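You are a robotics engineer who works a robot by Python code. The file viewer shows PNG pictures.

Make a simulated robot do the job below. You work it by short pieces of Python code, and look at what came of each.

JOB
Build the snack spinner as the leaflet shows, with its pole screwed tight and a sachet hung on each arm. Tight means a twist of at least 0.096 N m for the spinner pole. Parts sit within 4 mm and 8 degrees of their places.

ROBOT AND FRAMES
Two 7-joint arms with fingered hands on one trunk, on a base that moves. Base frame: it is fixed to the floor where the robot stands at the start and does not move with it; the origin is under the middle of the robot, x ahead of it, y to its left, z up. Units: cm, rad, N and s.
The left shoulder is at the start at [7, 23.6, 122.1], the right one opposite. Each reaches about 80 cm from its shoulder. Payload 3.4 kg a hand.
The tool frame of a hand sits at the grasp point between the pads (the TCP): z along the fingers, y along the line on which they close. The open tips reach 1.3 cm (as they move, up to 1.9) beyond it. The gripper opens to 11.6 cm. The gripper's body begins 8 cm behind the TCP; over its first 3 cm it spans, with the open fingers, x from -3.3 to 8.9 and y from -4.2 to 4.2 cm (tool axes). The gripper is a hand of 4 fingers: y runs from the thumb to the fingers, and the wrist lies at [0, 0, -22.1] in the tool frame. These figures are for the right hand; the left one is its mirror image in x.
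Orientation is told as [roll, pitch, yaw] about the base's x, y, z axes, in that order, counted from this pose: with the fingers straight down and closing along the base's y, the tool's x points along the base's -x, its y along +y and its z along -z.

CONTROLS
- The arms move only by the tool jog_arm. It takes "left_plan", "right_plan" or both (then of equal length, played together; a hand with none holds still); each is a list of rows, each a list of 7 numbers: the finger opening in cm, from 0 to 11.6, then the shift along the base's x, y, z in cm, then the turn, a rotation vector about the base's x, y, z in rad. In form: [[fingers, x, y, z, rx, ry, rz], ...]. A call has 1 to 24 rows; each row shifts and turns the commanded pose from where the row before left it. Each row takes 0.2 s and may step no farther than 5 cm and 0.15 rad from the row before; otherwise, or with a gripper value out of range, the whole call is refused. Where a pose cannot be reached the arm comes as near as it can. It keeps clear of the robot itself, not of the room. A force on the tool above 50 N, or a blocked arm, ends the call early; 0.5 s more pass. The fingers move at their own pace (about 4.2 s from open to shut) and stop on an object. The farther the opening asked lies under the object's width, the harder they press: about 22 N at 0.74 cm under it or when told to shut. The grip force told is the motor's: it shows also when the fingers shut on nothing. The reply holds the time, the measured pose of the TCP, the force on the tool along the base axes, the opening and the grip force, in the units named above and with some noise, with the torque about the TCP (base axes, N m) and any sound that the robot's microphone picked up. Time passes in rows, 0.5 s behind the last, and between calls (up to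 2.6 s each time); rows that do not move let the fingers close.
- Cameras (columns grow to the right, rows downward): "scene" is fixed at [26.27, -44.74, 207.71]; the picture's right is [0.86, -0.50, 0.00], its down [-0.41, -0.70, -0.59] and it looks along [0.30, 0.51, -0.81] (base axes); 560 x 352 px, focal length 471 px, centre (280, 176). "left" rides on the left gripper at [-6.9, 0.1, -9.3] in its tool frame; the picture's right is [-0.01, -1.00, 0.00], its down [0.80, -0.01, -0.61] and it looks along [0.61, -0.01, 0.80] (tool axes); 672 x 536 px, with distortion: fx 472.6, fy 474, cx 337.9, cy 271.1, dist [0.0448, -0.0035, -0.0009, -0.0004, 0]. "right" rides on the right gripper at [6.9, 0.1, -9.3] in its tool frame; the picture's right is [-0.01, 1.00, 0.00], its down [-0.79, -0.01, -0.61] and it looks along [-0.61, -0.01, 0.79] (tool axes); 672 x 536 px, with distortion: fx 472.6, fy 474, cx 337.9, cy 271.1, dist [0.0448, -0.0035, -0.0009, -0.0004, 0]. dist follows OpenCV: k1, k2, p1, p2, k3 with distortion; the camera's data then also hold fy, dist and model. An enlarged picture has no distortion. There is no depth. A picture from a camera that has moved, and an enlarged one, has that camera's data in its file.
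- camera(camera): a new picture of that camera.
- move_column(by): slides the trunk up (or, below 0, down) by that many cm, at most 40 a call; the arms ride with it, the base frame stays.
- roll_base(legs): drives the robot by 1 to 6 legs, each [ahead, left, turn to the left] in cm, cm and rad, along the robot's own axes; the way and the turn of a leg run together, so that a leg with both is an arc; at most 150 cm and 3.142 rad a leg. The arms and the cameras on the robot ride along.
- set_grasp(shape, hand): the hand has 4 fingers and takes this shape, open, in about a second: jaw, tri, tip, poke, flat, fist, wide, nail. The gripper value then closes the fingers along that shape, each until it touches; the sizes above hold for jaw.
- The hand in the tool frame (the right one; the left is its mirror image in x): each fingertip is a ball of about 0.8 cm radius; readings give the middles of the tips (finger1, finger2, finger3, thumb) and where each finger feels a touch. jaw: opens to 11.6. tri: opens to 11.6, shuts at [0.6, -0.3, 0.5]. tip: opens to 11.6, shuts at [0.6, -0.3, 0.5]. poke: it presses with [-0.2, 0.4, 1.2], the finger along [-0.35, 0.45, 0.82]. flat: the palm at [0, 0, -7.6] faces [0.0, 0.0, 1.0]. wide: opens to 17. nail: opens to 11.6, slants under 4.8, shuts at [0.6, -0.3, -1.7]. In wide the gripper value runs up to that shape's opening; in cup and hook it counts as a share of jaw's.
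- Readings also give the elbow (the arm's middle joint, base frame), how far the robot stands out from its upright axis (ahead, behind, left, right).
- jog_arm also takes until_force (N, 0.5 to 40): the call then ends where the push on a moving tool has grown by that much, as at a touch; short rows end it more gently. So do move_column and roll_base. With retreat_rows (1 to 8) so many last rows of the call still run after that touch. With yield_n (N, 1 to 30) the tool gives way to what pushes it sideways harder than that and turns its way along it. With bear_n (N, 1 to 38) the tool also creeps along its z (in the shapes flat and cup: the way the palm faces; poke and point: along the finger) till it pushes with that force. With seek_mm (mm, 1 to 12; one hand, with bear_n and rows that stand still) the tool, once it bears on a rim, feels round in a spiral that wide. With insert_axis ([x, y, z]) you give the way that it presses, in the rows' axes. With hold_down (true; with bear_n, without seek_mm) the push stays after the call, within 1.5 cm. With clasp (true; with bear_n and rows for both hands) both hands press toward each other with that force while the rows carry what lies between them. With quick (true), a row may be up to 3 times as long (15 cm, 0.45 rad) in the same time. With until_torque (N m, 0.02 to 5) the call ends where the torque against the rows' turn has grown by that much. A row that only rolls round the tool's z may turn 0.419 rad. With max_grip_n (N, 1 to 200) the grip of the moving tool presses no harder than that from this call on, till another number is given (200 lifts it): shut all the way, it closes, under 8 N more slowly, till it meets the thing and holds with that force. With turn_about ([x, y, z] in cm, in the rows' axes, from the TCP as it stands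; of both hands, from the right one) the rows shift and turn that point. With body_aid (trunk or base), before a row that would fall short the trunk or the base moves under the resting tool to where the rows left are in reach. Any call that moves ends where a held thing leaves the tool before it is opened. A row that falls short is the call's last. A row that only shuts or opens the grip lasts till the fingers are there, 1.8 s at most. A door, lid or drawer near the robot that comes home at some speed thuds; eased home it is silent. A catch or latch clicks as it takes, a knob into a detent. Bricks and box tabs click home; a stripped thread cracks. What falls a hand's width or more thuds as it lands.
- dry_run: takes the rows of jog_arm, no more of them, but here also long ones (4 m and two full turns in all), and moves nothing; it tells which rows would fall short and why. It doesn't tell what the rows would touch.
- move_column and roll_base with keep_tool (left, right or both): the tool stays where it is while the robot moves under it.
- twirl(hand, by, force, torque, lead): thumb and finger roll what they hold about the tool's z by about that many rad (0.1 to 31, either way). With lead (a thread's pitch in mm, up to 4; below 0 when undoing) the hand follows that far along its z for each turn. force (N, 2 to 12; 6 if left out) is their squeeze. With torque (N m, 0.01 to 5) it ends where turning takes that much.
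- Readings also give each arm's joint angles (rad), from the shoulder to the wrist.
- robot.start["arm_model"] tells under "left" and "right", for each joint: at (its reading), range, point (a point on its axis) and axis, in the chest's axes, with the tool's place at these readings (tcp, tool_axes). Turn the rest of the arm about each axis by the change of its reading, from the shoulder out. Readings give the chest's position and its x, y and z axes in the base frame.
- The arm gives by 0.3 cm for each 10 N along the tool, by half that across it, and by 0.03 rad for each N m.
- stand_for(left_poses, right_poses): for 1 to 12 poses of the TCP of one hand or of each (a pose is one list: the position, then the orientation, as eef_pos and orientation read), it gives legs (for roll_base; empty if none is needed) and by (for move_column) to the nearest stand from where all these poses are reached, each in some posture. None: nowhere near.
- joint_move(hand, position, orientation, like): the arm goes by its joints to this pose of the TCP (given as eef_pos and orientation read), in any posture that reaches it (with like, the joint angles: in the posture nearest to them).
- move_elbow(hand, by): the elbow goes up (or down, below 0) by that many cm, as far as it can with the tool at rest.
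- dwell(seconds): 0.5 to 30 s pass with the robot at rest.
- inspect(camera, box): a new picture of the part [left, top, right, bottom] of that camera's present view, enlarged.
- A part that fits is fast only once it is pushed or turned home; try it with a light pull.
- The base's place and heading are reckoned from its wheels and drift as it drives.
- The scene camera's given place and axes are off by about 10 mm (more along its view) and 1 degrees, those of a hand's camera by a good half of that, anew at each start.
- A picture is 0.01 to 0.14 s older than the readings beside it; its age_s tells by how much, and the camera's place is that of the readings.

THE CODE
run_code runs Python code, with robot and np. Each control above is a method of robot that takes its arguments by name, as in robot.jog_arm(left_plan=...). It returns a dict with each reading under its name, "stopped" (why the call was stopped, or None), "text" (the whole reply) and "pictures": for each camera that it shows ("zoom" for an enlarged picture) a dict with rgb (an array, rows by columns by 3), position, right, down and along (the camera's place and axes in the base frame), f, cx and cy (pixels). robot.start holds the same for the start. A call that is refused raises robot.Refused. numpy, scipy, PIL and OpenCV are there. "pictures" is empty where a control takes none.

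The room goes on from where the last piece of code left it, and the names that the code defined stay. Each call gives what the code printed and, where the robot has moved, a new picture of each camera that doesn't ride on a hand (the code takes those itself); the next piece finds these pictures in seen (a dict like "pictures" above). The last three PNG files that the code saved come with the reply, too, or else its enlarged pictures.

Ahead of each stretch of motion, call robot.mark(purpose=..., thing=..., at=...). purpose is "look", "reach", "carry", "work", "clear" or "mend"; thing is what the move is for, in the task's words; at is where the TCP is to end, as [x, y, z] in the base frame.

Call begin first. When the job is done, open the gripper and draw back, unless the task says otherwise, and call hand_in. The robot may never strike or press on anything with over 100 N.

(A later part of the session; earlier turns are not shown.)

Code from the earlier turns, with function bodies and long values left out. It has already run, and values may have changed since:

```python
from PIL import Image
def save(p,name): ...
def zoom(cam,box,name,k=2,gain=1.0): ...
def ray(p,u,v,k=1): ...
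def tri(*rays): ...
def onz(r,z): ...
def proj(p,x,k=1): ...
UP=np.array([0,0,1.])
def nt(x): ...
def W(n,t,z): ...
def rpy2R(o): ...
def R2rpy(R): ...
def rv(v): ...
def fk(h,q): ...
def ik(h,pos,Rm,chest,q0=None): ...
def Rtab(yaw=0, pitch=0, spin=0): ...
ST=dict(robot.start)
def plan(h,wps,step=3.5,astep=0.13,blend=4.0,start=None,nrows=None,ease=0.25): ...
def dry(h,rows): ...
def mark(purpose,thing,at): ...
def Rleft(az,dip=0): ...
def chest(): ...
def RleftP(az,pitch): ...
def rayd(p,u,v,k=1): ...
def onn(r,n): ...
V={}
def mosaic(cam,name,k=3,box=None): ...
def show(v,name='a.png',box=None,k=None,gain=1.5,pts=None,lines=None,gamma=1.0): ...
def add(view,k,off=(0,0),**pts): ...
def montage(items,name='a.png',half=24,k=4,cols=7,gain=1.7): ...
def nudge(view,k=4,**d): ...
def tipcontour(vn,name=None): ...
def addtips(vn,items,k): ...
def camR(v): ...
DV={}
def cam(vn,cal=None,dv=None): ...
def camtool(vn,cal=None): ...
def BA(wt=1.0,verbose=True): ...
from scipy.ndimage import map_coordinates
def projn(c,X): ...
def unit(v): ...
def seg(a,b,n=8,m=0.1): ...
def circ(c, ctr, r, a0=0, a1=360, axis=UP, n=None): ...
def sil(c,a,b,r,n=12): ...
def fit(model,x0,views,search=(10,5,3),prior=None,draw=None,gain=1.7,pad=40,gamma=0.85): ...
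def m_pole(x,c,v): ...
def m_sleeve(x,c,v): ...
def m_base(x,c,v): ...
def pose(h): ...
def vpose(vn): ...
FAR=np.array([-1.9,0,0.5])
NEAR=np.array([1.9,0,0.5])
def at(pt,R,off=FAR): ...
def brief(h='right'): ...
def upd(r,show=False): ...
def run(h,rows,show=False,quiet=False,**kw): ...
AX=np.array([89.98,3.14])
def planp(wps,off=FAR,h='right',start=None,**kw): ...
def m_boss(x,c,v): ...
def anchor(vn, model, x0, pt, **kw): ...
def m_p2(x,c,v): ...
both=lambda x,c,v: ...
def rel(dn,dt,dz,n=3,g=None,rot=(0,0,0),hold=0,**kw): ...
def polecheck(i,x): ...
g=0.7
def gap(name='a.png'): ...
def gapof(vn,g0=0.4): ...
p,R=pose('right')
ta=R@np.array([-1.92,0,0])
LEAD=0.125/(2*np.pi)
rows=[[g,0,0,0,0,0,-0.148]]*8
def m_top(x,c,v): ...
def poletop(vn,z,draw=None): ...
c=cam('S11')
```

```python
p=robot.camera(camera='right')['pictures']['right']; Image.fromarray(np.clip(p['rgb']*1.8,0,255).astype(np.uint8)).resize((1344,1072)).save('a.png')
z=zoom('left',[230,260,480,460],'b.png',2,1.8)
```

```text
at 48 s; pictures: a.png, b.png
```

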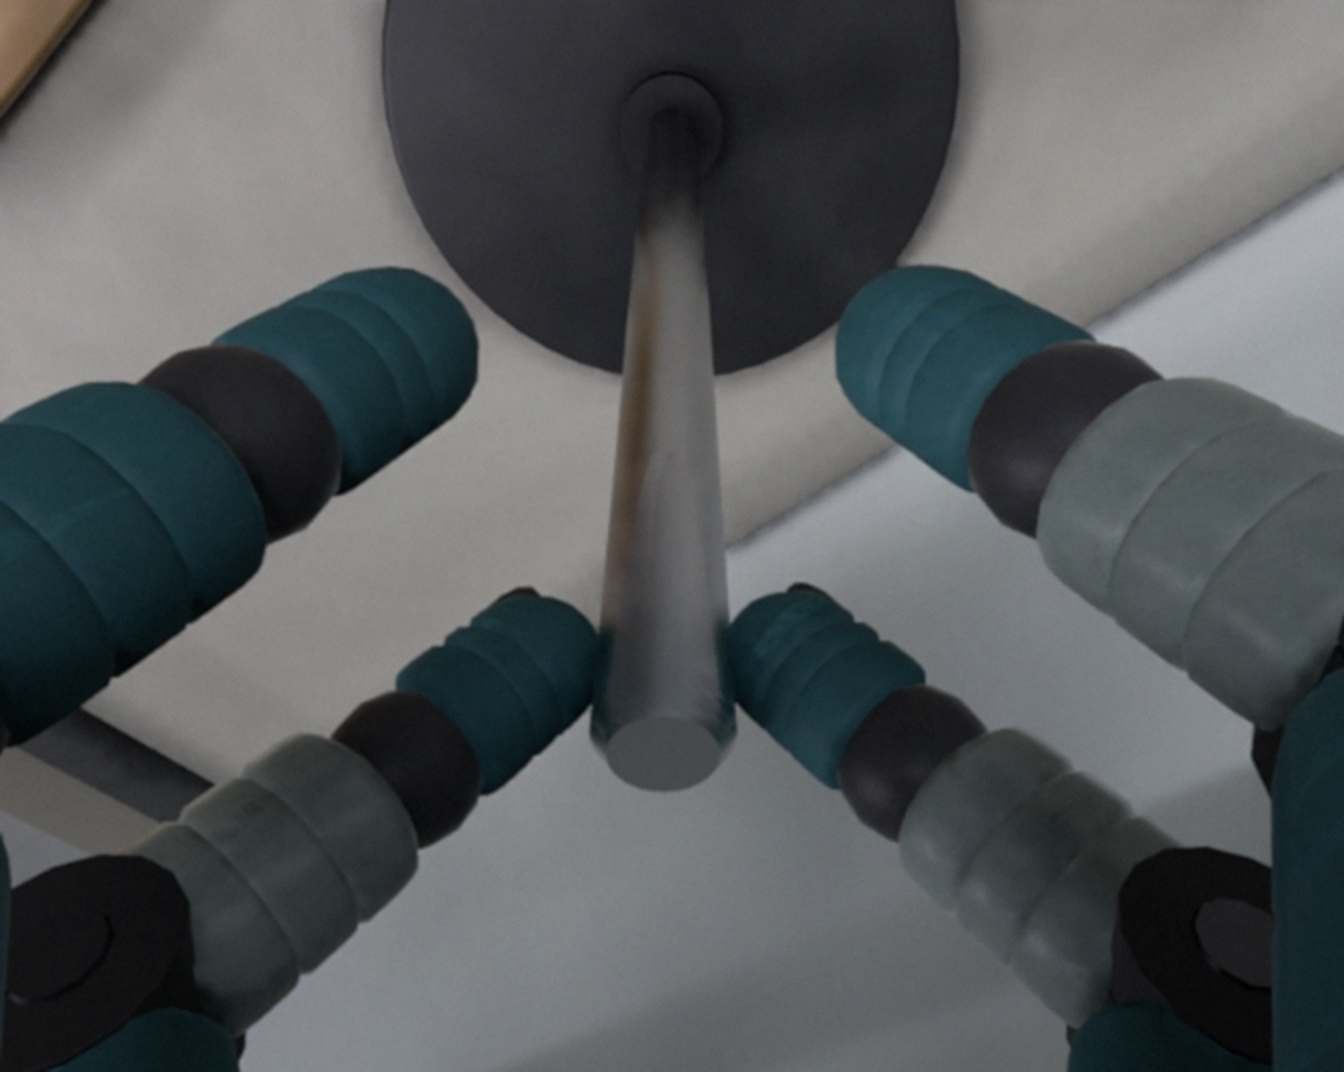

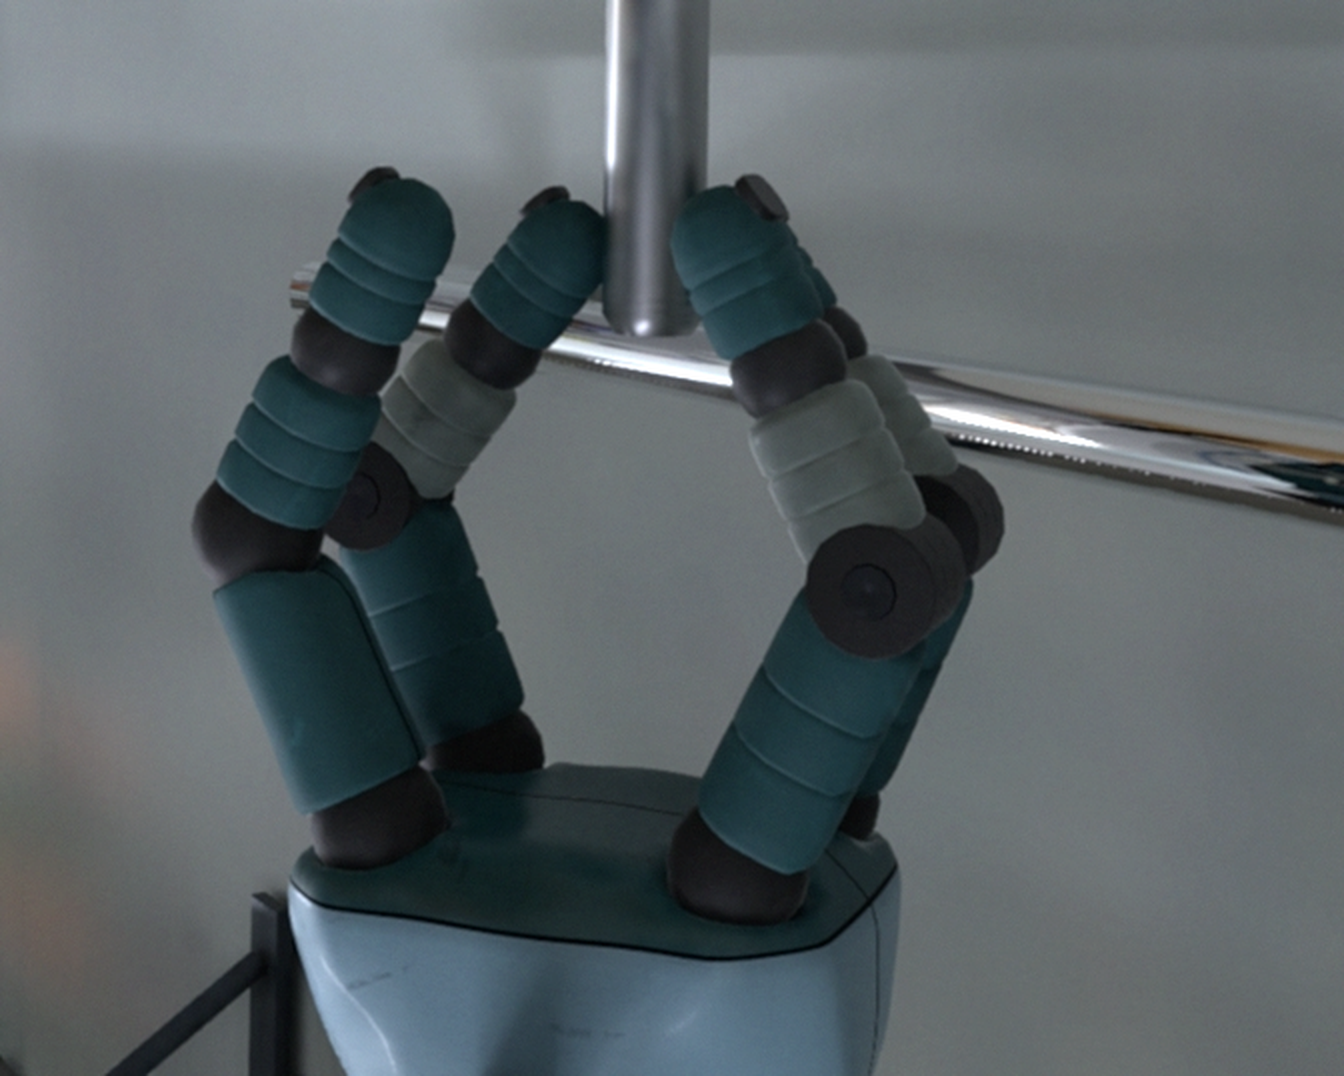

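```python
r=upd(robot.dwell(seconds=0.5)); brief()
```

```text
right t 48.3 nt [ 88.26   4.25 111.33] rpy [-0.006, -0.002, -0.411] F [-0.9, 0.1, -0.4] mean [-0.42, 0.28, -0.28] Tq [-0.01, -0.02, -0.02] w 3.24 gf 0.1 q [1.29, 0.499, -1.199, 1.169, -1.895, 1.686, 2.843] 
   tips [[1.93, 2.39, 0.45], [-1.87, 1.95, 0.31], [-1.9, -2.25, 0.44], [1.84, -2.46, 0.54]] touch None
at 48 s; pictures: scene
```

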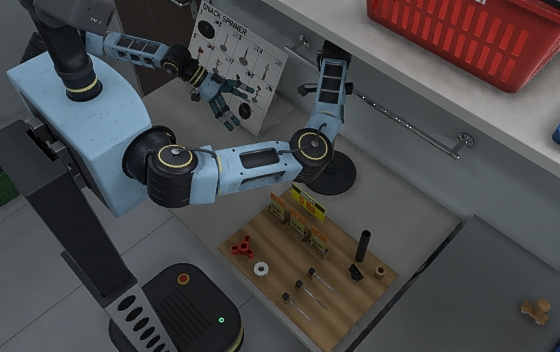

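```python
x=poletop('R12',112.4)
PA=W(x[0],x[1],0)
def orbit(dyaw,x1,z1,g,n=24,ease=0.15,ctr=None):
    p,R=pose('right'); ctr=PA if ctr is None else ctr
    o0=R.T@(np.r_[ctr[:2],p[2]]-p); o1=np.array([x1,0,0]) if x1 is not None else o0
    tt=np.linspace(0,1,2001); v=np.minimum(1,np.minimum(tt,1-tt)/ease); cs=np.cumsum(v); cs=(cs-cs[0])/(cs[-1]-cs[0])
    ss=np.interp(np.linspace(0,1,n+1),tt,cs); P=[]
    for s in ss:
        q=ctr-rv(UP*dyaw*s)@R@(o0+(o1-o0)*s); q[2]=p[2]+(z1-p[2])*s; P.append(q)
    return [[g,*(P[i+1]-P[i]),0,0,dyaw*(ss[i+1]-ss[i])] for i in range(n)]
rows=orbit(5.68,1.9,111.2,3.4); print(np.abs(np.array(rows)[:,6]).max()); dry('right',rows)
r=run('right',rows,quick=True)
mosaic('right','R13',3,[224,0,448,330]); p,R=vpose('R13')
x=fit(m_top,[x[0],x[1],112.4],['R13'],search=(30,12,5,3),draw='a'); print('pole in tool',R.T@(W(*x)-p))
```

```text
fit [ 89.836   3.242 112.389] med 0.11 sd [0.012 0.01  0.013]
pole in tool [-1.847  0.109 -1.102]
0.27843137254901984
every row is in reach
right fingertips at the last pose, as now bent (base frame): [[88.0, 27.8, 110.6], [89.6, 24.3, 110.8], [86.1, 22.1, 110.7], [83.8, 25.1, 110.6]]
right t 53.6 nt [ 90.36   1.43 111.19] rpy [-0.003, 0.003, -1.019] F [0.1, -0.1, -0.4] mean None Tq [-0.03, 0.02, 0.04] w 3.3 gf 0.1 q [1.442, 0.501, -1.45, 1.005, -1.695, 1.559, -2.943] 
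   tips [[1.93, 2.39, 0.45], [-1.92, 2.44, 0.54], [-1.82, -2.44, 0.46], [1.84, -2.46, 0.54]] touch None
fit [ 89.814   3.186 112.439] med 0.24 sd [0.002 0.006 0.01 ]
a.png box [114, 250, 473, 811] k 1.426
pole in tool [ 1.886 -0.075 -1.307]
at 54 s; pictures: scene, a.png
```

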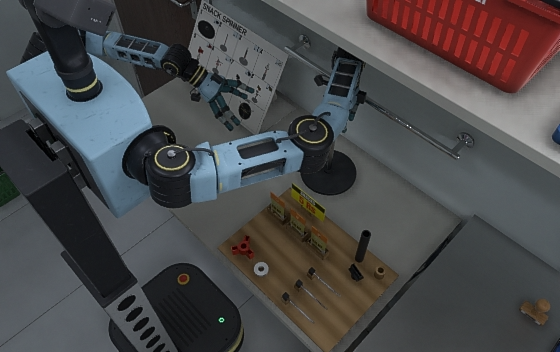

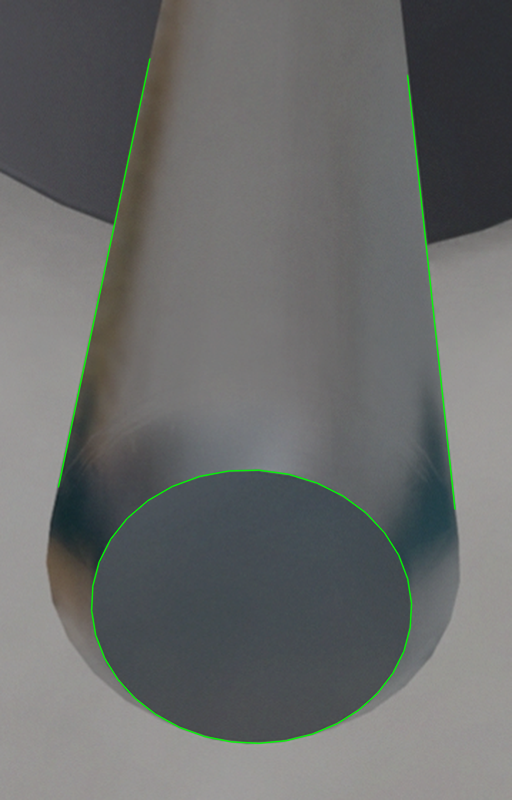

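```python
PA=W(89.82,3.21,0)
r=run('right',[[0.8,0,0,0,0,0,0]])
p,R=pose('right')
rows=orbit(-5.75,None,p[2]-5.75*LEAD,0.8)
r=run('right',rows,quick=True,until_torque=0.2)
mosaic('left','L14',6,[300,0,412,89]); gapof('L14'); show('L14','b.png',[180,50,500,350],k=2,gain=2.5)
```

```text
right t 54.6 nt [ 90.33   1.41 111.03] rpy [-0.003, 0.002, -1.019] F [-1.1, 0.1, -0.5] mean [-0.56, 0.16, 0.08] Tq [-0.04, 0.02, 0.0] w 1.43 gf 18.8 q [1.442, 0.503, -1.452, 1.009, -1.695, 1.559, -2.941] 
   tips [[1.91, 1.27, 0.29], [-1.86, 0.44, 0.04], [-1.87, -0.49, 0.08], [1.91, -1.27, 0.43]] touch [[1.79, 0.81, 0.25], None, None, [1.86, -0.76, 0.33]]
right t 59.9 nt [ 91.09   2.08 110.85] rpy [-0.003, -0.001, -0.482] F [-0.6, -0.7, 1.0] mean None Tq [0.0, 0.06, 0.04] w 1.31 gf 14.7 q [1.344, 0.429, -1.234, 0.929, -1.881, 1.635, 2.761] 
   tips [[1.94, 1.34, 0.36], [-1.97, 0.54, 0.14], [-1.87, -0.49, 0.08], [1.82, -1.44, 0.44]] touch [[1.74, 0.74, 0.46], None, None, [1.82, -0.84, 0.38]]
fit [89.969  3.125] med 0.23 sd [0.006 0.006]
L14 [(np.float64(-0.02), np.float32(0.12)), (np.float64(0.06), np.float32(0.18)), (np.float64(0.255), np.float32(0.32))]
b.png box [180, 50, 500, 350] k 2
at 60 s; pictures: scene, b.png
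```

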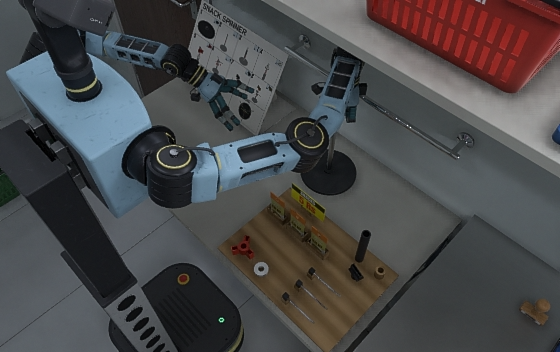

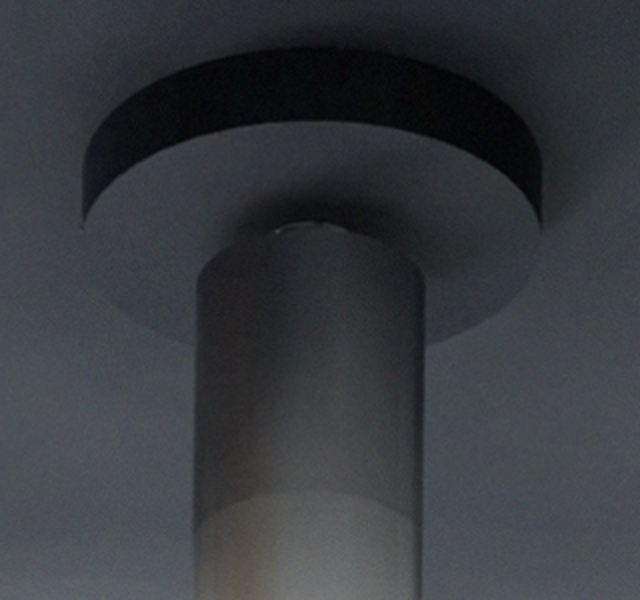

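```python
def regrip(z1,back=5.7):
    run('right',[[3.2,0,0,0,0,0,0]],quiet=True)
    if ST.get('right_touch'): upd(robot.dwell(seconds=0.5))
    assert not ST.get('right_touch')
    r=run('right',orbit(back,1.9,z1,3.0,n=min(22,int(back/0.26)+2)),quick=True,quiet=True); assert not r['stopped']
    mosaic('right','Rt',3,[224,0,448,330]); p,R=vpose('Rt')
    x=fit(m_top,np.r_[nt(PA)[:2],z1+1.3],['Rt'],search=(30,12,5,3)); o=R.T@(W(*x)-p); print('pole in tool',o)
    assert abs(o[0]-1.9)<.2 and abs(o[1])<.2
    return x
for i,z1 in enumerate((111.0,110.9)):
    regrip(z1)
    run('right',[[0.8,0,0,0,0,0,0]],quiet=True)
    p,R=pose('right')
    r=run('right',orbit(-5.7,None,p[2]-5.7*LEAD,0.8),quick=True,until_torque=0.17)
    mosaic('left','L15',6,[300,0,412,89]); gapof('L15'); show('L15','ab'[i]+'.png',[180,50,500,350],k=2,gain=2.5)
    if r['stopped']: break
```

```text
fit [ 89.765   3.234 112.324] med 0.25 sd [0.002 0.006 0.011]
pole in tool [ 1.937 -0.022 -1.182]
right t 73.0 nt [ 91.17   1.98 110.92] rpy [-0.002, 0.002, -0.487] F [0.0, -0.6, -0.7] mean None Tq [0.01, 0.0, -0.02] w 1.22 gf 12.3 q [1.353, 0.435, -1.25, 0.932, -1.866, 1.63, 2.765] 
   tips [[1.94, 1.43, 0.42], [-1.91, 0.77, 0.08], [-1.88, -0.55, 0.08], [1.83, -1.29, 0.44]] touch [[1.94, 0.8, 0.48], None, None, [1.89, -0.83, 0.46]]
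fit [89.89   3.216] med 0.25 sd [0.006 0.006]
L15 [(np.float64(0.015), np.float32(0.28)), (np.float64(0.175), np.float32(0.6))]
a.png box [180, 50, 500, 350] k 2
fit [ 89.878   3.15  112.097] med 0.23 sd [0.002 0.006 0.01 ]
pole in tool [ 1.831 -0.024 -1.258]
right t 86.0 nt [ 91.14   1.97 110.72] rpy [-0.001, 0.0, -0.484] F [-0.4, -0.4, 1.2] mean None Tq [-0.01, -0.05, 0.04] w 1.14 gf 8.8 q [1.328, 0.431, -1.21, 0.941, -1.902, 1.642, 2.766] 
   tips [[1.91, 1.29, 0.4], [-1.9, 0.54, 0.21], [-1.92, -0.72, 0.28], [1.89, -1.28, 0.38]] touch [[1.85, 0.82, 0.37], None, None, [1.88, -0.78, 0.37]]
fit [89.877  3.231] med 0.25 sd [0.006 0.006]
L15 [(np.float64(-0.005), np.float32(0.35)), (np.float64(0.06), np.float32(0.33))]
b.png box [180, 50, 500, 350] k 2
at 86 s; pictures: scene, a.png, b.png
```

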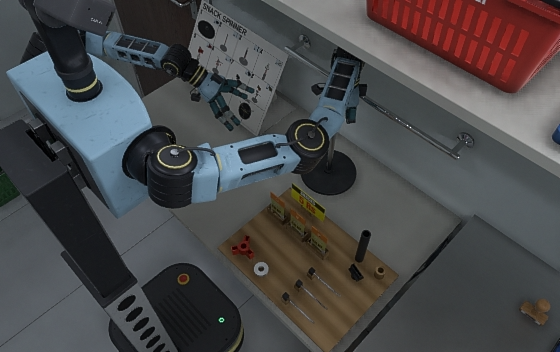

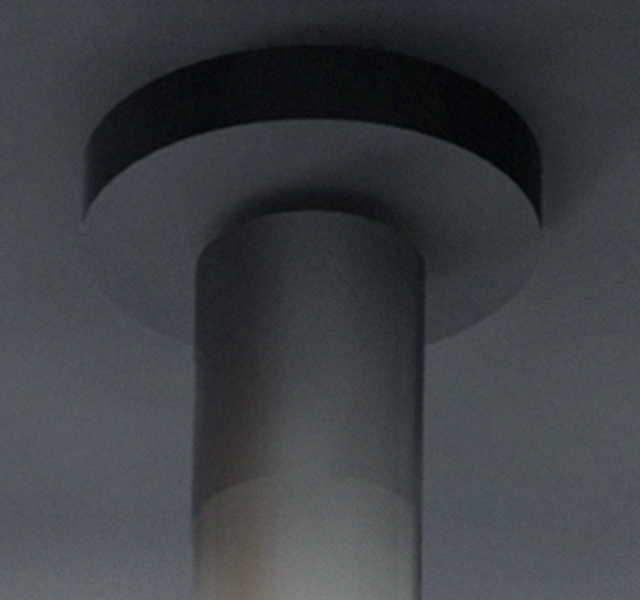

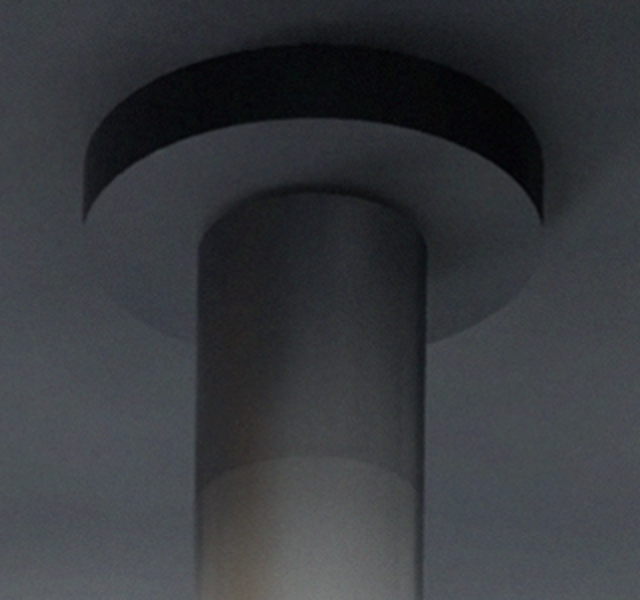

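```python
regrip(110.7,back=5.0)
run('right',[[0.3,0,0,0,0,0,0]])
mosaic('scene','Sb0',6,[283,143,376,201])
p,R=pose('right')
r=run('right',orbit(-2.7,None,p[2]-2.7*LEAD,0.3,n=22),until_torque=0.13)
def tq():
    p=np.array(ST['right_eef_pos']); F=np.array(ST.get('right_mean force') or ST['right_contact_force'])
    return ST['right_wrist_torque'][2]+np.cross((p-PA)[:2]/100,F[:2])
print(tq())
if not r['stopped']:
    p,R=pose('right'); y0=R2rpy(R)[2]
    r=run('right',orbit(-1.2,None,p[2]-0.01,0.3,n=24,ease=0.02),until_torque=0.14)
    print('turned',y0-ST['right_orientation'][2],'torque',tq())
```

```text
fit [ 89.829   3.189 112.038] med 0.19 sd [0.004 0.005 0.01 ]
pole in tool [ 1.833  0.05  -1.5  ]
right t 93.7 nt [ 88.98   1.7  110.54] rpy [-0.005, -0.003, -1.771] F [0.4, 0.2, 1.0] mean [0.26, 0.1, 0.07] Tq [-0.04, 0.0, -0.02] w 1.09 gf 22.5 q [1.417, 0.555, -1.438, 1.117, -1.71, 1.562, -2.135] 
   tips [[1.89, 1.34, 0.41], [-1.91, 0.45, 0.05], [-1.87, -0.49, 0.16], [1.91, -1.32, 0.43]] touch [[1.78, 0.71, 0.37], None, None, [1.83, -0.77, 0.39]]
right t 98.5 nt [ 89.9    4.97 110.42] rpy [0.0, 0.003, 1.816] F [1.2, -3.0, -0.8] mean None Tq [0.01, 0.01, 0.03] w 1.08 gf 21.9 q [1.374, 0.445, -1.346, 1.047, -1.798, 1.599, 0.588] 
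   tips [[1.89, 1.34, 0.41], [-1.91, 0.45, 0.05], [-1.87, -0.49, 0.16], [1.91, -1.32, 0.43]] touch [[1.83, 0.82, 0.34], None, None, [1.77, -0.74, 0.4]]
0.02069243987710652
STOPPED: stopped in row 15 (right hand): the torque grew by the amount asked; the commanded pose is now the measured one
>> stopped in row 15 (right hand): the torque grew by the amount asked; the commanded pose is now the measured one
right t 103.0 nt [ 90.94   4.51 110.53] rpy [0.002, 0.004, 1.098] F [0.8, -2.1, 0.0] mean None Tq [-0.01, 0.02, 0.17] w 1.08 gf 22.0 q [1.372, 0.396, -1.316, 0.939, -1.824, 1.602, 1.243] 
   tips [[1.89, 1.34, 0.41], [-1.91, 0.45, 0.05], [-1.87, -0.49, 0.16], [1.8, -1.3, 0.42]] touch [[1.86, 0.76, 0.36], None, None, [1.81, -0.74, 0.41]]
turned 0.7159120410372597 torque 0.14209360850057595
at 103 s; pictures: scene, 406_zoom.png, 407_zoom.png, 410_zoom.png
```

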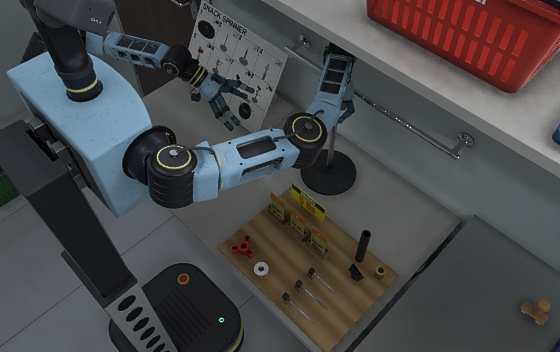

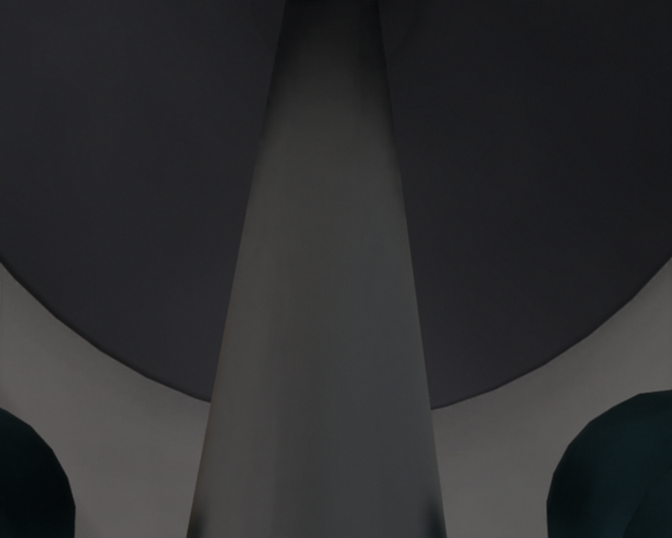

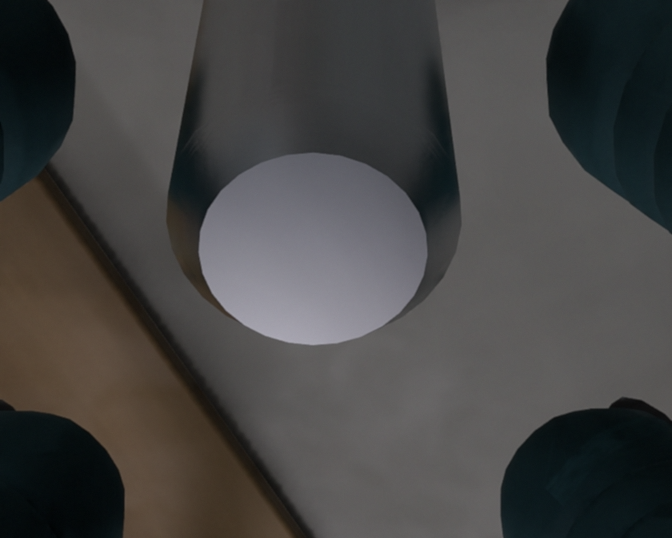

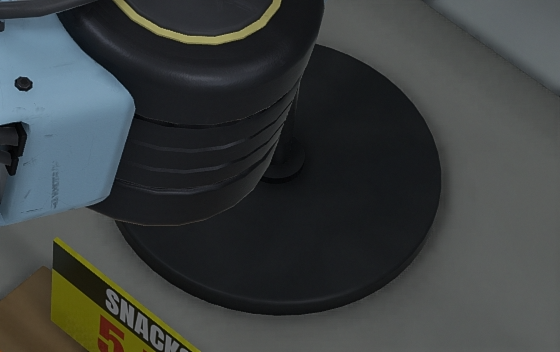

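```python
for i in range(2):
    upd(robot.dwell(seconds=0.5)); print(ST['right_wrist_torque'],ST['right_mean force'],round(tq(),3),ST['right_orientation'])
mosaic('left','L16',6,[300,0,412,89]); gapof('L16'); show('L16','a.png',[180,50,500,350],k=2,gain=2.5)
```

```text
[0.02, -0.03, 0.17] [0.89, -2.41, -0.12] 0.139 [0.002, 0.004, 1.098]
[0.01, 0.0, 0.16] [0.57, -2.35, -0.06] 0.134 [0.003, 0.005, 1.101]
fit [89.88   3.224] med 0.23 sd [0.006 0.006]
L16 [(np.float64(-0.05), np.float32(0.11)), (np.float64(-0.0), np.float32(0.18))]
a.png box [180, 50, 500, 350] k 2
at 104 s; pictures: scene, a.png
```

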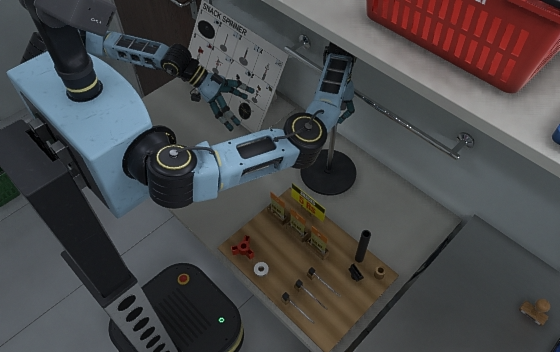

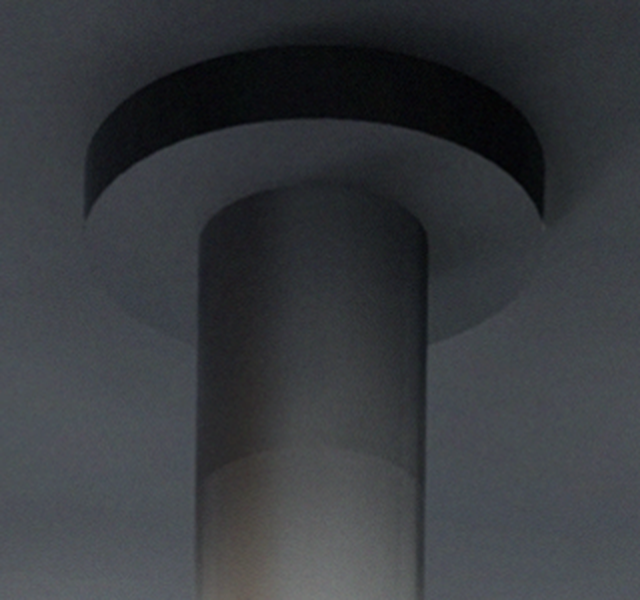

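```python
SL=W(72.68,-23.43,99.0); Rs=Rtab(42,45)
p,R=pose('right')
mark('clear','spinner pole',p+UP*4)
run('right',[[3.4,0,0,0,0,0,0]])
assert not ST.get('right_touch')
mark('reach','sleeve',at(SL,Rs,NEAR))
rows=planp([(W(89.8,3.2,115.5),R,4.2),(SL+UP*3.5-Rs[:,2]*1.5,Rs,4.8)],NEAR,blend=2.5); print(len(rows)); dry('right',rows)
r=run('right',rows)
mosaic('right','R17'); show('R17')
```

```text
right t 105.2 nt [ 90.94   4.64 110.63] rpy [0.002, 0.005, 1.094] F [-1.1, -1.1, 0.1] mean [0.1, -1.2, -0.33] Tq [0.0, -0.01, 0.03] w 3.47 gf 0.1 q [1.372, 0.394, -1.316, 0.939, -1.824, 1.604, 1.246] 
   tips [[1.84, 2.48, 0.37], [-1.88, 2.33, 0.42], [-1.86, -2.29, 0.27], [1.88, -2.48, 0.46]] touch None
16
every row is in reach
right fingertips at the last pose, as now bent (base frame): [[73.5, -3.6, 103.6], [75.1, -1.4, 106.3], [79.0, -3.9, 106.3], [77.7, -6.3, 103.7]]
right t 109.7 nt [ 72.39 -23.69 105.38] rpy [-0.007, -0.787, 0.997] F [0.0, 0.5, 0.3] mean None Tq [0.01, -0.02, -0.01] w 4.78 gf 0.0 q [0.77, 1.709, -1.388, 1.576, -0.415, 0.695, -0.077] 
   tips [[1.87, 3.1, 0.42], [-1.97, 3.04, 0.35], [-1.93, -3.16, 0.34], [1.87, -3.23, 0.46]] touch None
a.png box [0, 0, 2016, 1608] k 0.6667
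at 110 s; pictures: scene, a.png
```

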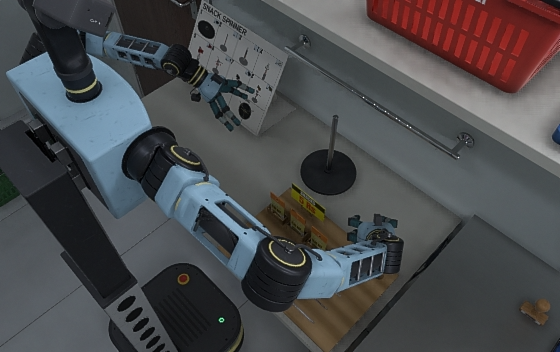

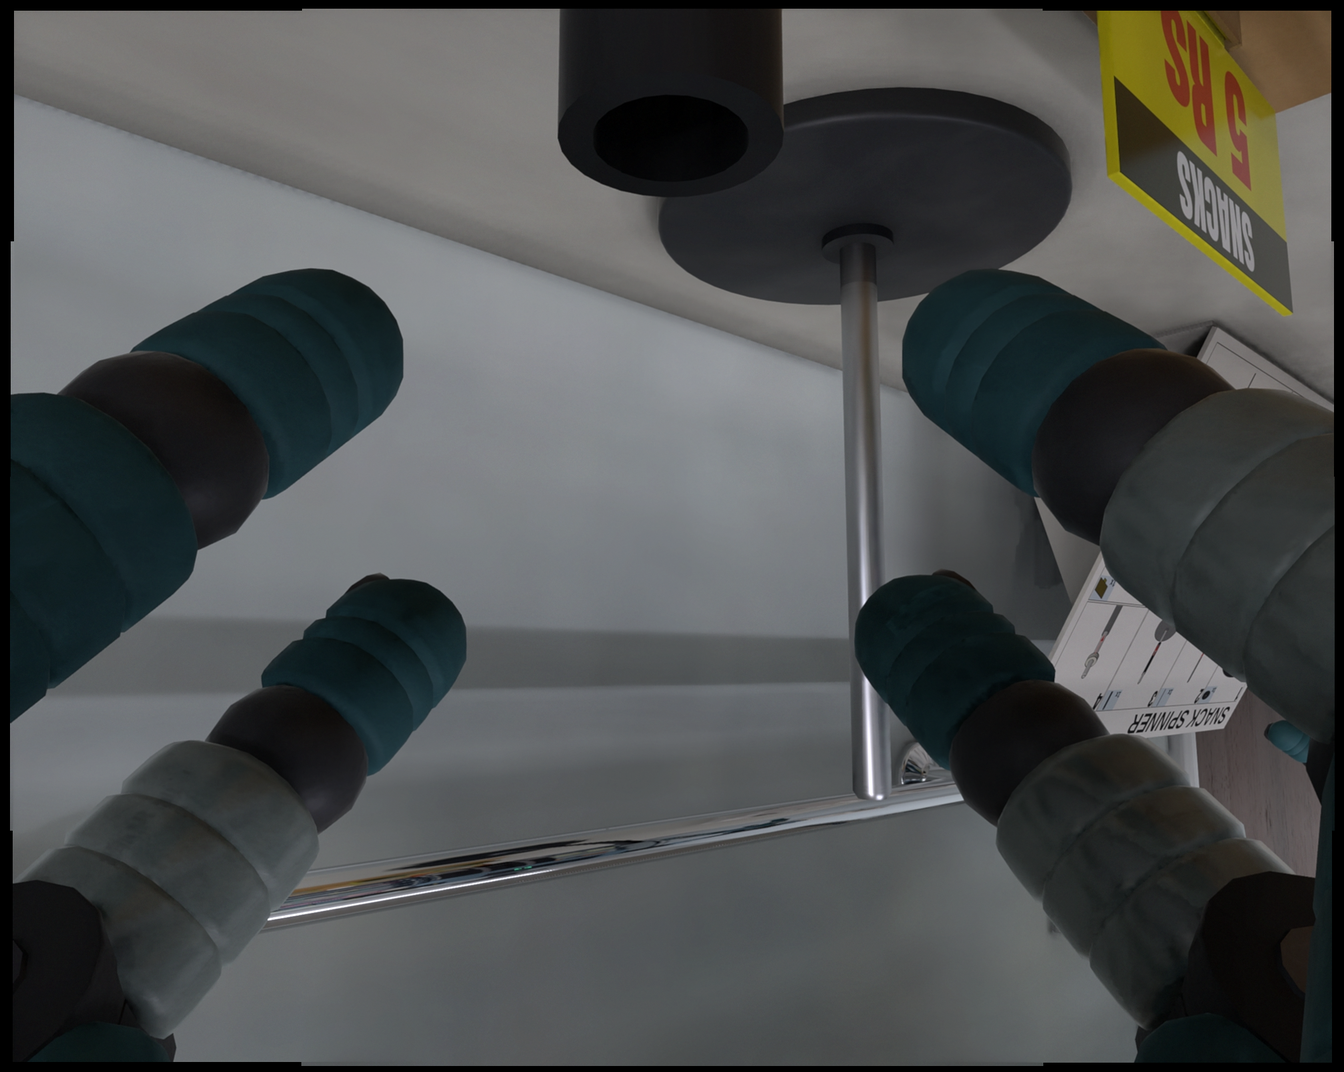

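```python
def m_sltop(x,c,v):
    top=W(*x[:3]); return [circ(c,top,1.24,90,270),circ(c,top,.864)]+sil(c,top-UP*1.2,top-UP*.1,1.24,5)
x=fit(m_sltop,[72.68,-23.43,100.7],['R17'],search=(20,8,3),draw='a')
SL=W(x[0],x[1],x[2]-1.7)
r=run('right',planp([(SL,Rs,3.8)],NEAR,step=1.3))
mosaic('right','R18',3,[224,0,448,330]); p,R=vpose('R18')
def m_slside(x,c,v):
    top=W(*x[:3]); return [circ(c,top,1.24,100,260)]+sil(c,top-UP*4.5,top-UP*.1,1.24,15)
x=fit(m_slside,x,['R18'],search=(20,8,3),draw='b'); print('grip pt',nt(p+R@NEAR))
```

```text
fit [ 72.651 -23.442 100.817] med 0.23 sd [0.011 0.01  0.008]
a.png box [797, 8, 1215, 335] k 2.1531
right t 111.1 nt [ 73.25 -22.6  100.73] rpy [0.0, -0.784, 0.996] F [-0.1, -0.6, 0.5] mean None Tq [0.01, -0.01, -0.02] w 3.67 gf 0.1 q [0.735, 1.592, -1.428, 1.487, -0.358, 0.646, -0.169] 
   tips [[1.84, 2.64, 0.47], [-1.86, 2.64, 0.45], [-1.91, -2.7, 0.47], [1.9, -2.69, 0.43]] touch None
fit [ 72.551 -23.443 100.702] med 0.33 sd [0.011 0.009 0.003]
b.png box [54, 64, 538, 861] k 1.0038
grip pt [ 72.497 -23.384  98.978]
at 111 s; pictures: scene, a.png, b.png
```

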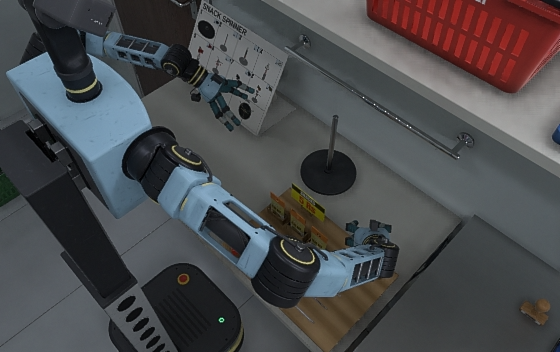

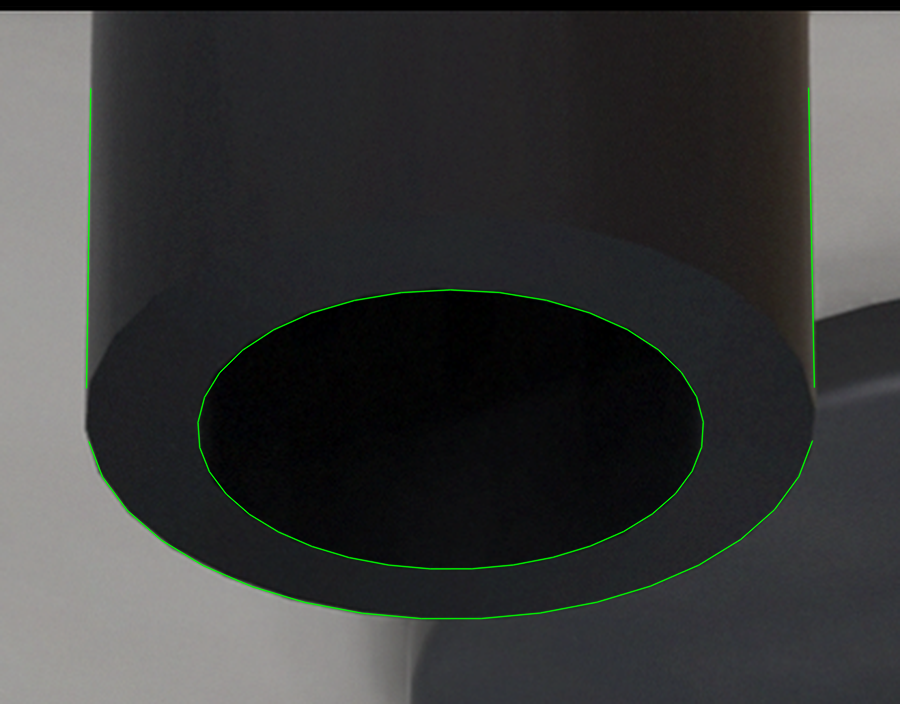

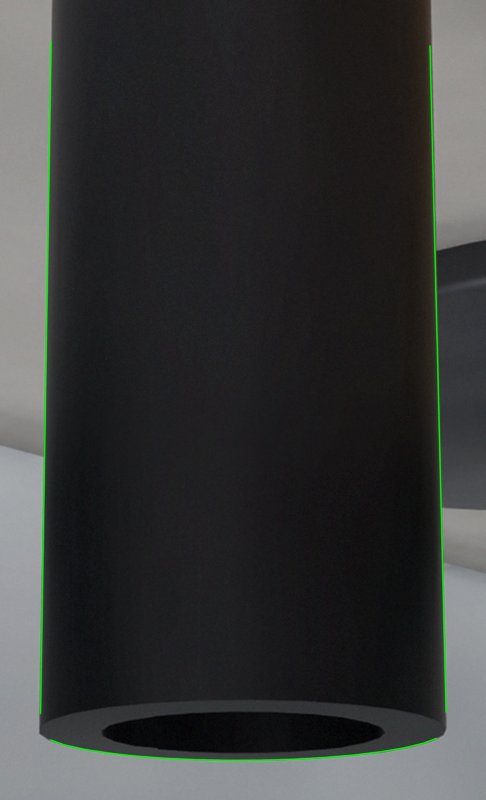

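```python
r=run('right',[[1.8,0,0,0,0,0,0]]*2,max_grip_n=12)
mosaic('right','R19',3,[224,0,448,330]); show('R19')
```

```text
right t 112.7 nt [ 73.23 -22.6  100.73] rpy [0.0, -0.784, 0.996] F [0.4, -0.1, 0.0] mean [0.18, -0.19, 0.32] Tq [0.02, -0.01, -0.01] w 1.87 gf 3.0 q [0.735, 1.592, -1.428, 1.487, -0.358, 0.646, -0.168] 
   tips [[1.93, 1.81, 0.41], [-1.87, 0.68, 0.14], [-1.86, -0.86, 0.2], [1.82, -1.88, 0.5]] touch [[1.78, 1.16, 0.53], None, None, [2.02, -1.19, 0.4]]
a.png box [0, 0, 672, 990] k 1.0828
at 113 s; pictures: scene, a.png
```

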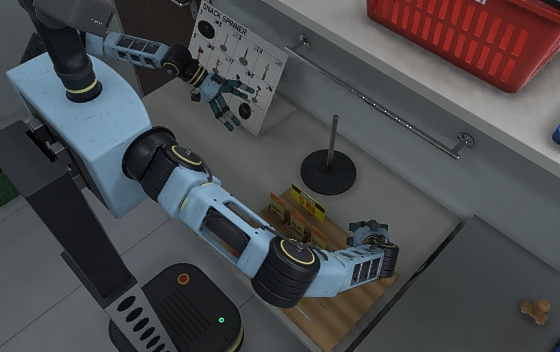

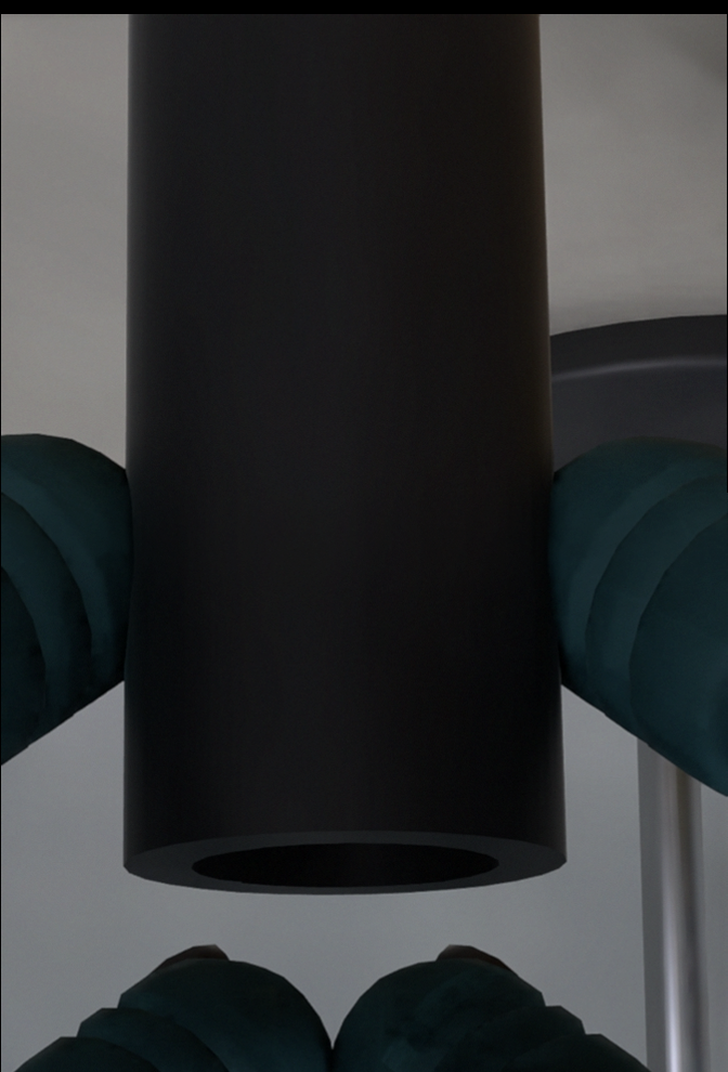

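```python
r=run('right',[[1.25,0,0,0,0,0,0]])
p,R=pose('right'); g0=p+R@NEAR
tg=W(89.83,3.2,125.6); mark('carry','sleeve',at(W(89.83,3.2,100.3),Rs,NEAR))
rows=planp([(g0+UP*12,R),(W(84,-6,125.8),R),(tg,R)],NEAR,step=3,blend=5); print(len(rows)); dry('right',rows)
r=run('right',rows); print(ST['right_elbow'],ST['chest position'])
mosaic('right','R20',3,[224,0,448,330]);mosaic('left','L20',6,[290,0,402,536]);mosaic('scene','S20',6,[290,60,383,200])
show('R20');show('L20','b.png',[0,1500,672,3216]);show('S20','c.png')
```

```text
right t 113.4 nt [ 73.24 -22.61 100.73] rpy [0.0, -0.784, 0.996] F [0.6, 0.4, -0.3] mean [0.04, -0.06, -0.35] Tq [-0.01, -0.02, -0.01] w 1.67 gf 12.2 q [0.735, 1.592, -1.428, 1.487, -0.358, 0.646, -0.168] 
   tips [[1.85, 1.81, 0.48], [-1.86, 0.5, 0.08], [-1.9, -0.66, 0.13], [1.91, -1.65, 0.34]] touch [[1.81, 1.26, 0.45], None, None, [1.92, -1.13, 0.37]]
22
every row is in reach
right fingertips at the last pose, as now bent (base frame): [[84.5, 27.3, 125.7], [86.9, 28.6, 128.7], [87.9, 27.9, 128.7], [87.3, 25.4, 125.8]]
right t 119.2 nt [ 90.6    3.78 127.43] rpy [0.0, -0.784, 0.996] F [0.4, 0.0, -0.3] mean None Tq [0.02, -0.04, -0.01] w 1.5 gf 7.5 q [1.201, 0.949, -0.892, 1.681, -1.663, 1.176, 1.445] 
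   tips [[1.85, 1.81, 0.48], [-1.93, 0.58, 0.14], [-1.9, -0.82, 0.21], [1.81, -1.69, 0.5]] touch [[1.84, 1.26, 0.54], None, None, [1.87, -1.22, 0.34]]
[57.28, -6.08, 131.96] [23.23, 31.18, 137.09]
a.png box [0, 0, 672, 990] k 1.0828
b.png box [0, 1500, 672, 3216] k 0.6247
c.png box [0, 0, 558, 840] k 1.2762
at 119 s; pictures: scene, a.png, b.png, c.png
```

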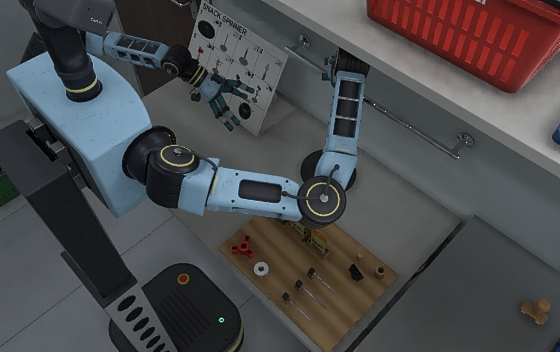

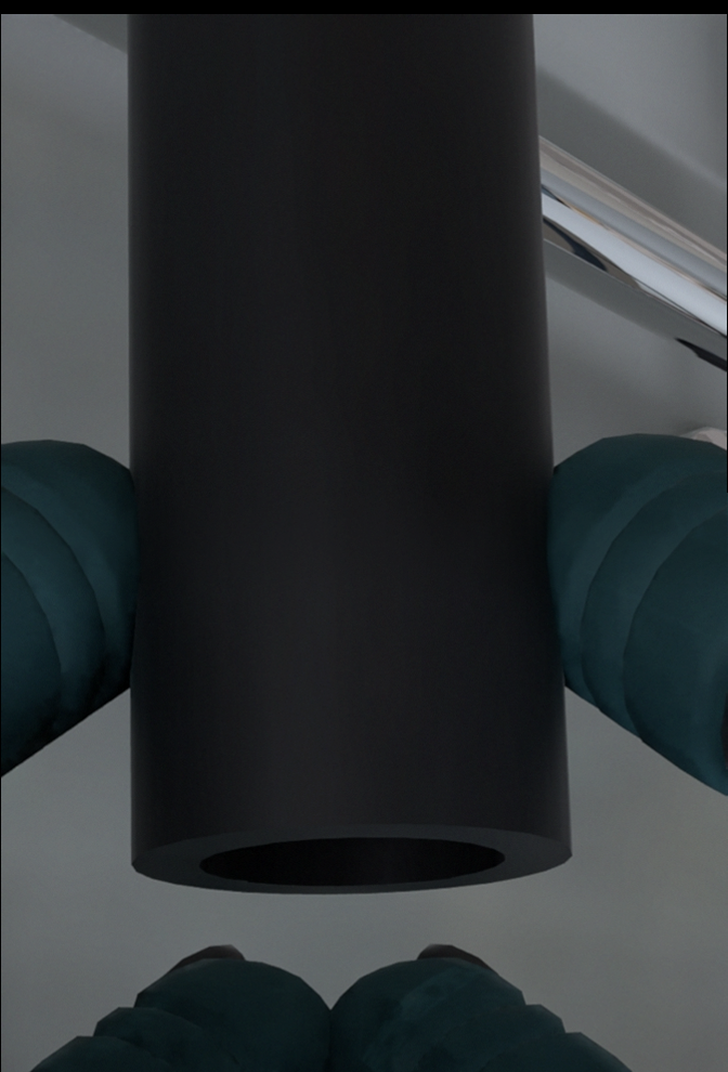

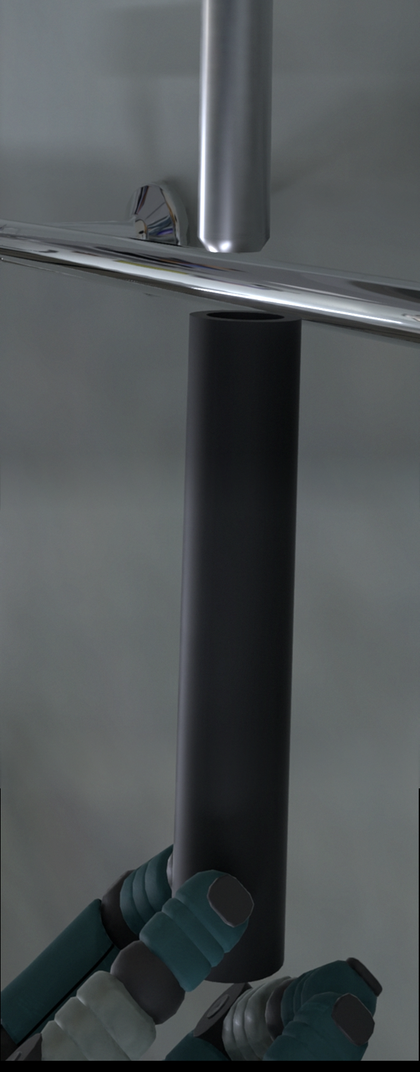

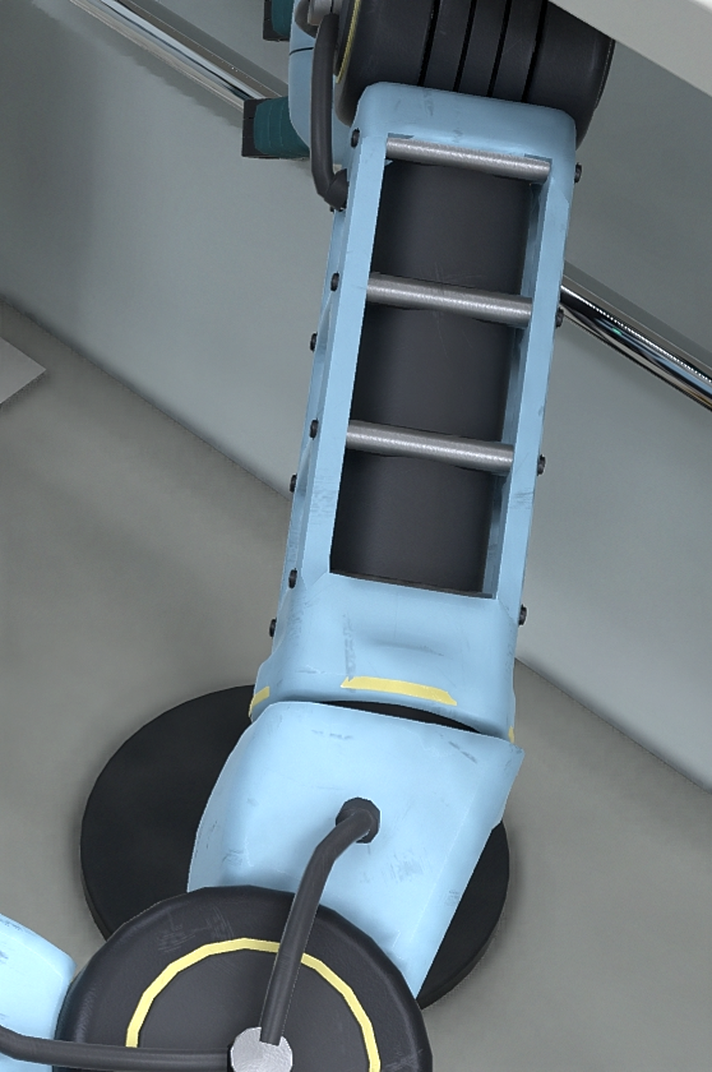

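```python
AX=np.array([89.82,3.20]); ZT=112.0
def m_ptop(x,c,v,L=3.0):
    top=W(*x[:3]); return sil(c,top-UP*L,top-UP*.5,.79,12)+[circ(c,top,.6,-60,60)]
def m_pfull(x,c,v):
    e=unit(np.cross(UP,W(*AX,0)-c['position'])); top=W(*AX,ZT+x[2])+e*x[0]; bot=W(*AX,88)+e*x[1]
    return sil(c,bot+UP*1,top-UP*.5,x[3],40)+[circ(c,top,.6,-60,60)]
x=fit(m_pfull,[0,0,0,.79],['L20'],search=(16,8,3))
def m_pt2(x,c,v):
    e=unit(np.cross(UP,W(*AX,0)-c['position'])); return m_ptop(nt(W(*AX,ZT+x[1])+e*x[0]),c,v)
def anchorL(vn,model=m_pt2,**kw):
    DV.pop(vn,None); x=fit(model,[0,0],[vn],search=(14,7,3),**kw); c=cam(vn); pt=W(*AX,ZT); e=unit(np.cross(UP,pt-c['position']))
    DV[vn]=np.r_[0,0,0,np.cross(unit(pt+e*x[0]+UP*x[1]-c['position']),unit(pt-c['position']))]
anchorL('L20')
def m_sl2(x,c,v):
    bot=W(*x[:3]); ax=unit(W(x[3],x[4],x[2]+14)-bot); top=bot+ax*14.03
    if v[0]=='L': return sil(c,bot+ax*.6,bot+ax*10,x[5],25)+[circ(c,bot,1.24,110,250,ax)]
    return [circ(c,top,1.24,100,260,ax)]+sil(c,top-ax*4.8,top-ax*2.6,1.24,12)+sil(c,top-ax*.8,top-ax*.1,1.24,5)
x=fit(m_sl2,[90.05,3.3,113.4,89.85,3.2,1.24],['L20','R20'],search=(16,8,3),draw='ab')
```

```text
fit [0.109 0.065 0.011 0.79 ] med 0.22 sd [0.005 0.004 0.009 0.002]
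fit [0.106 0.018] med 0.63 sd [0.005 0.009]
fit [ 90.167   3.179 113.409  89.871   3.256   1.233] med 0.31 sd [0.009 0.013 0.002 0.007 0.006 0.002]
a.png box [239, 1980, 521, 2812] k 0.9615
b.png box [78, 29, 564, 865] k 0.9569
at 119 s; pictures: a.png, b.png
```

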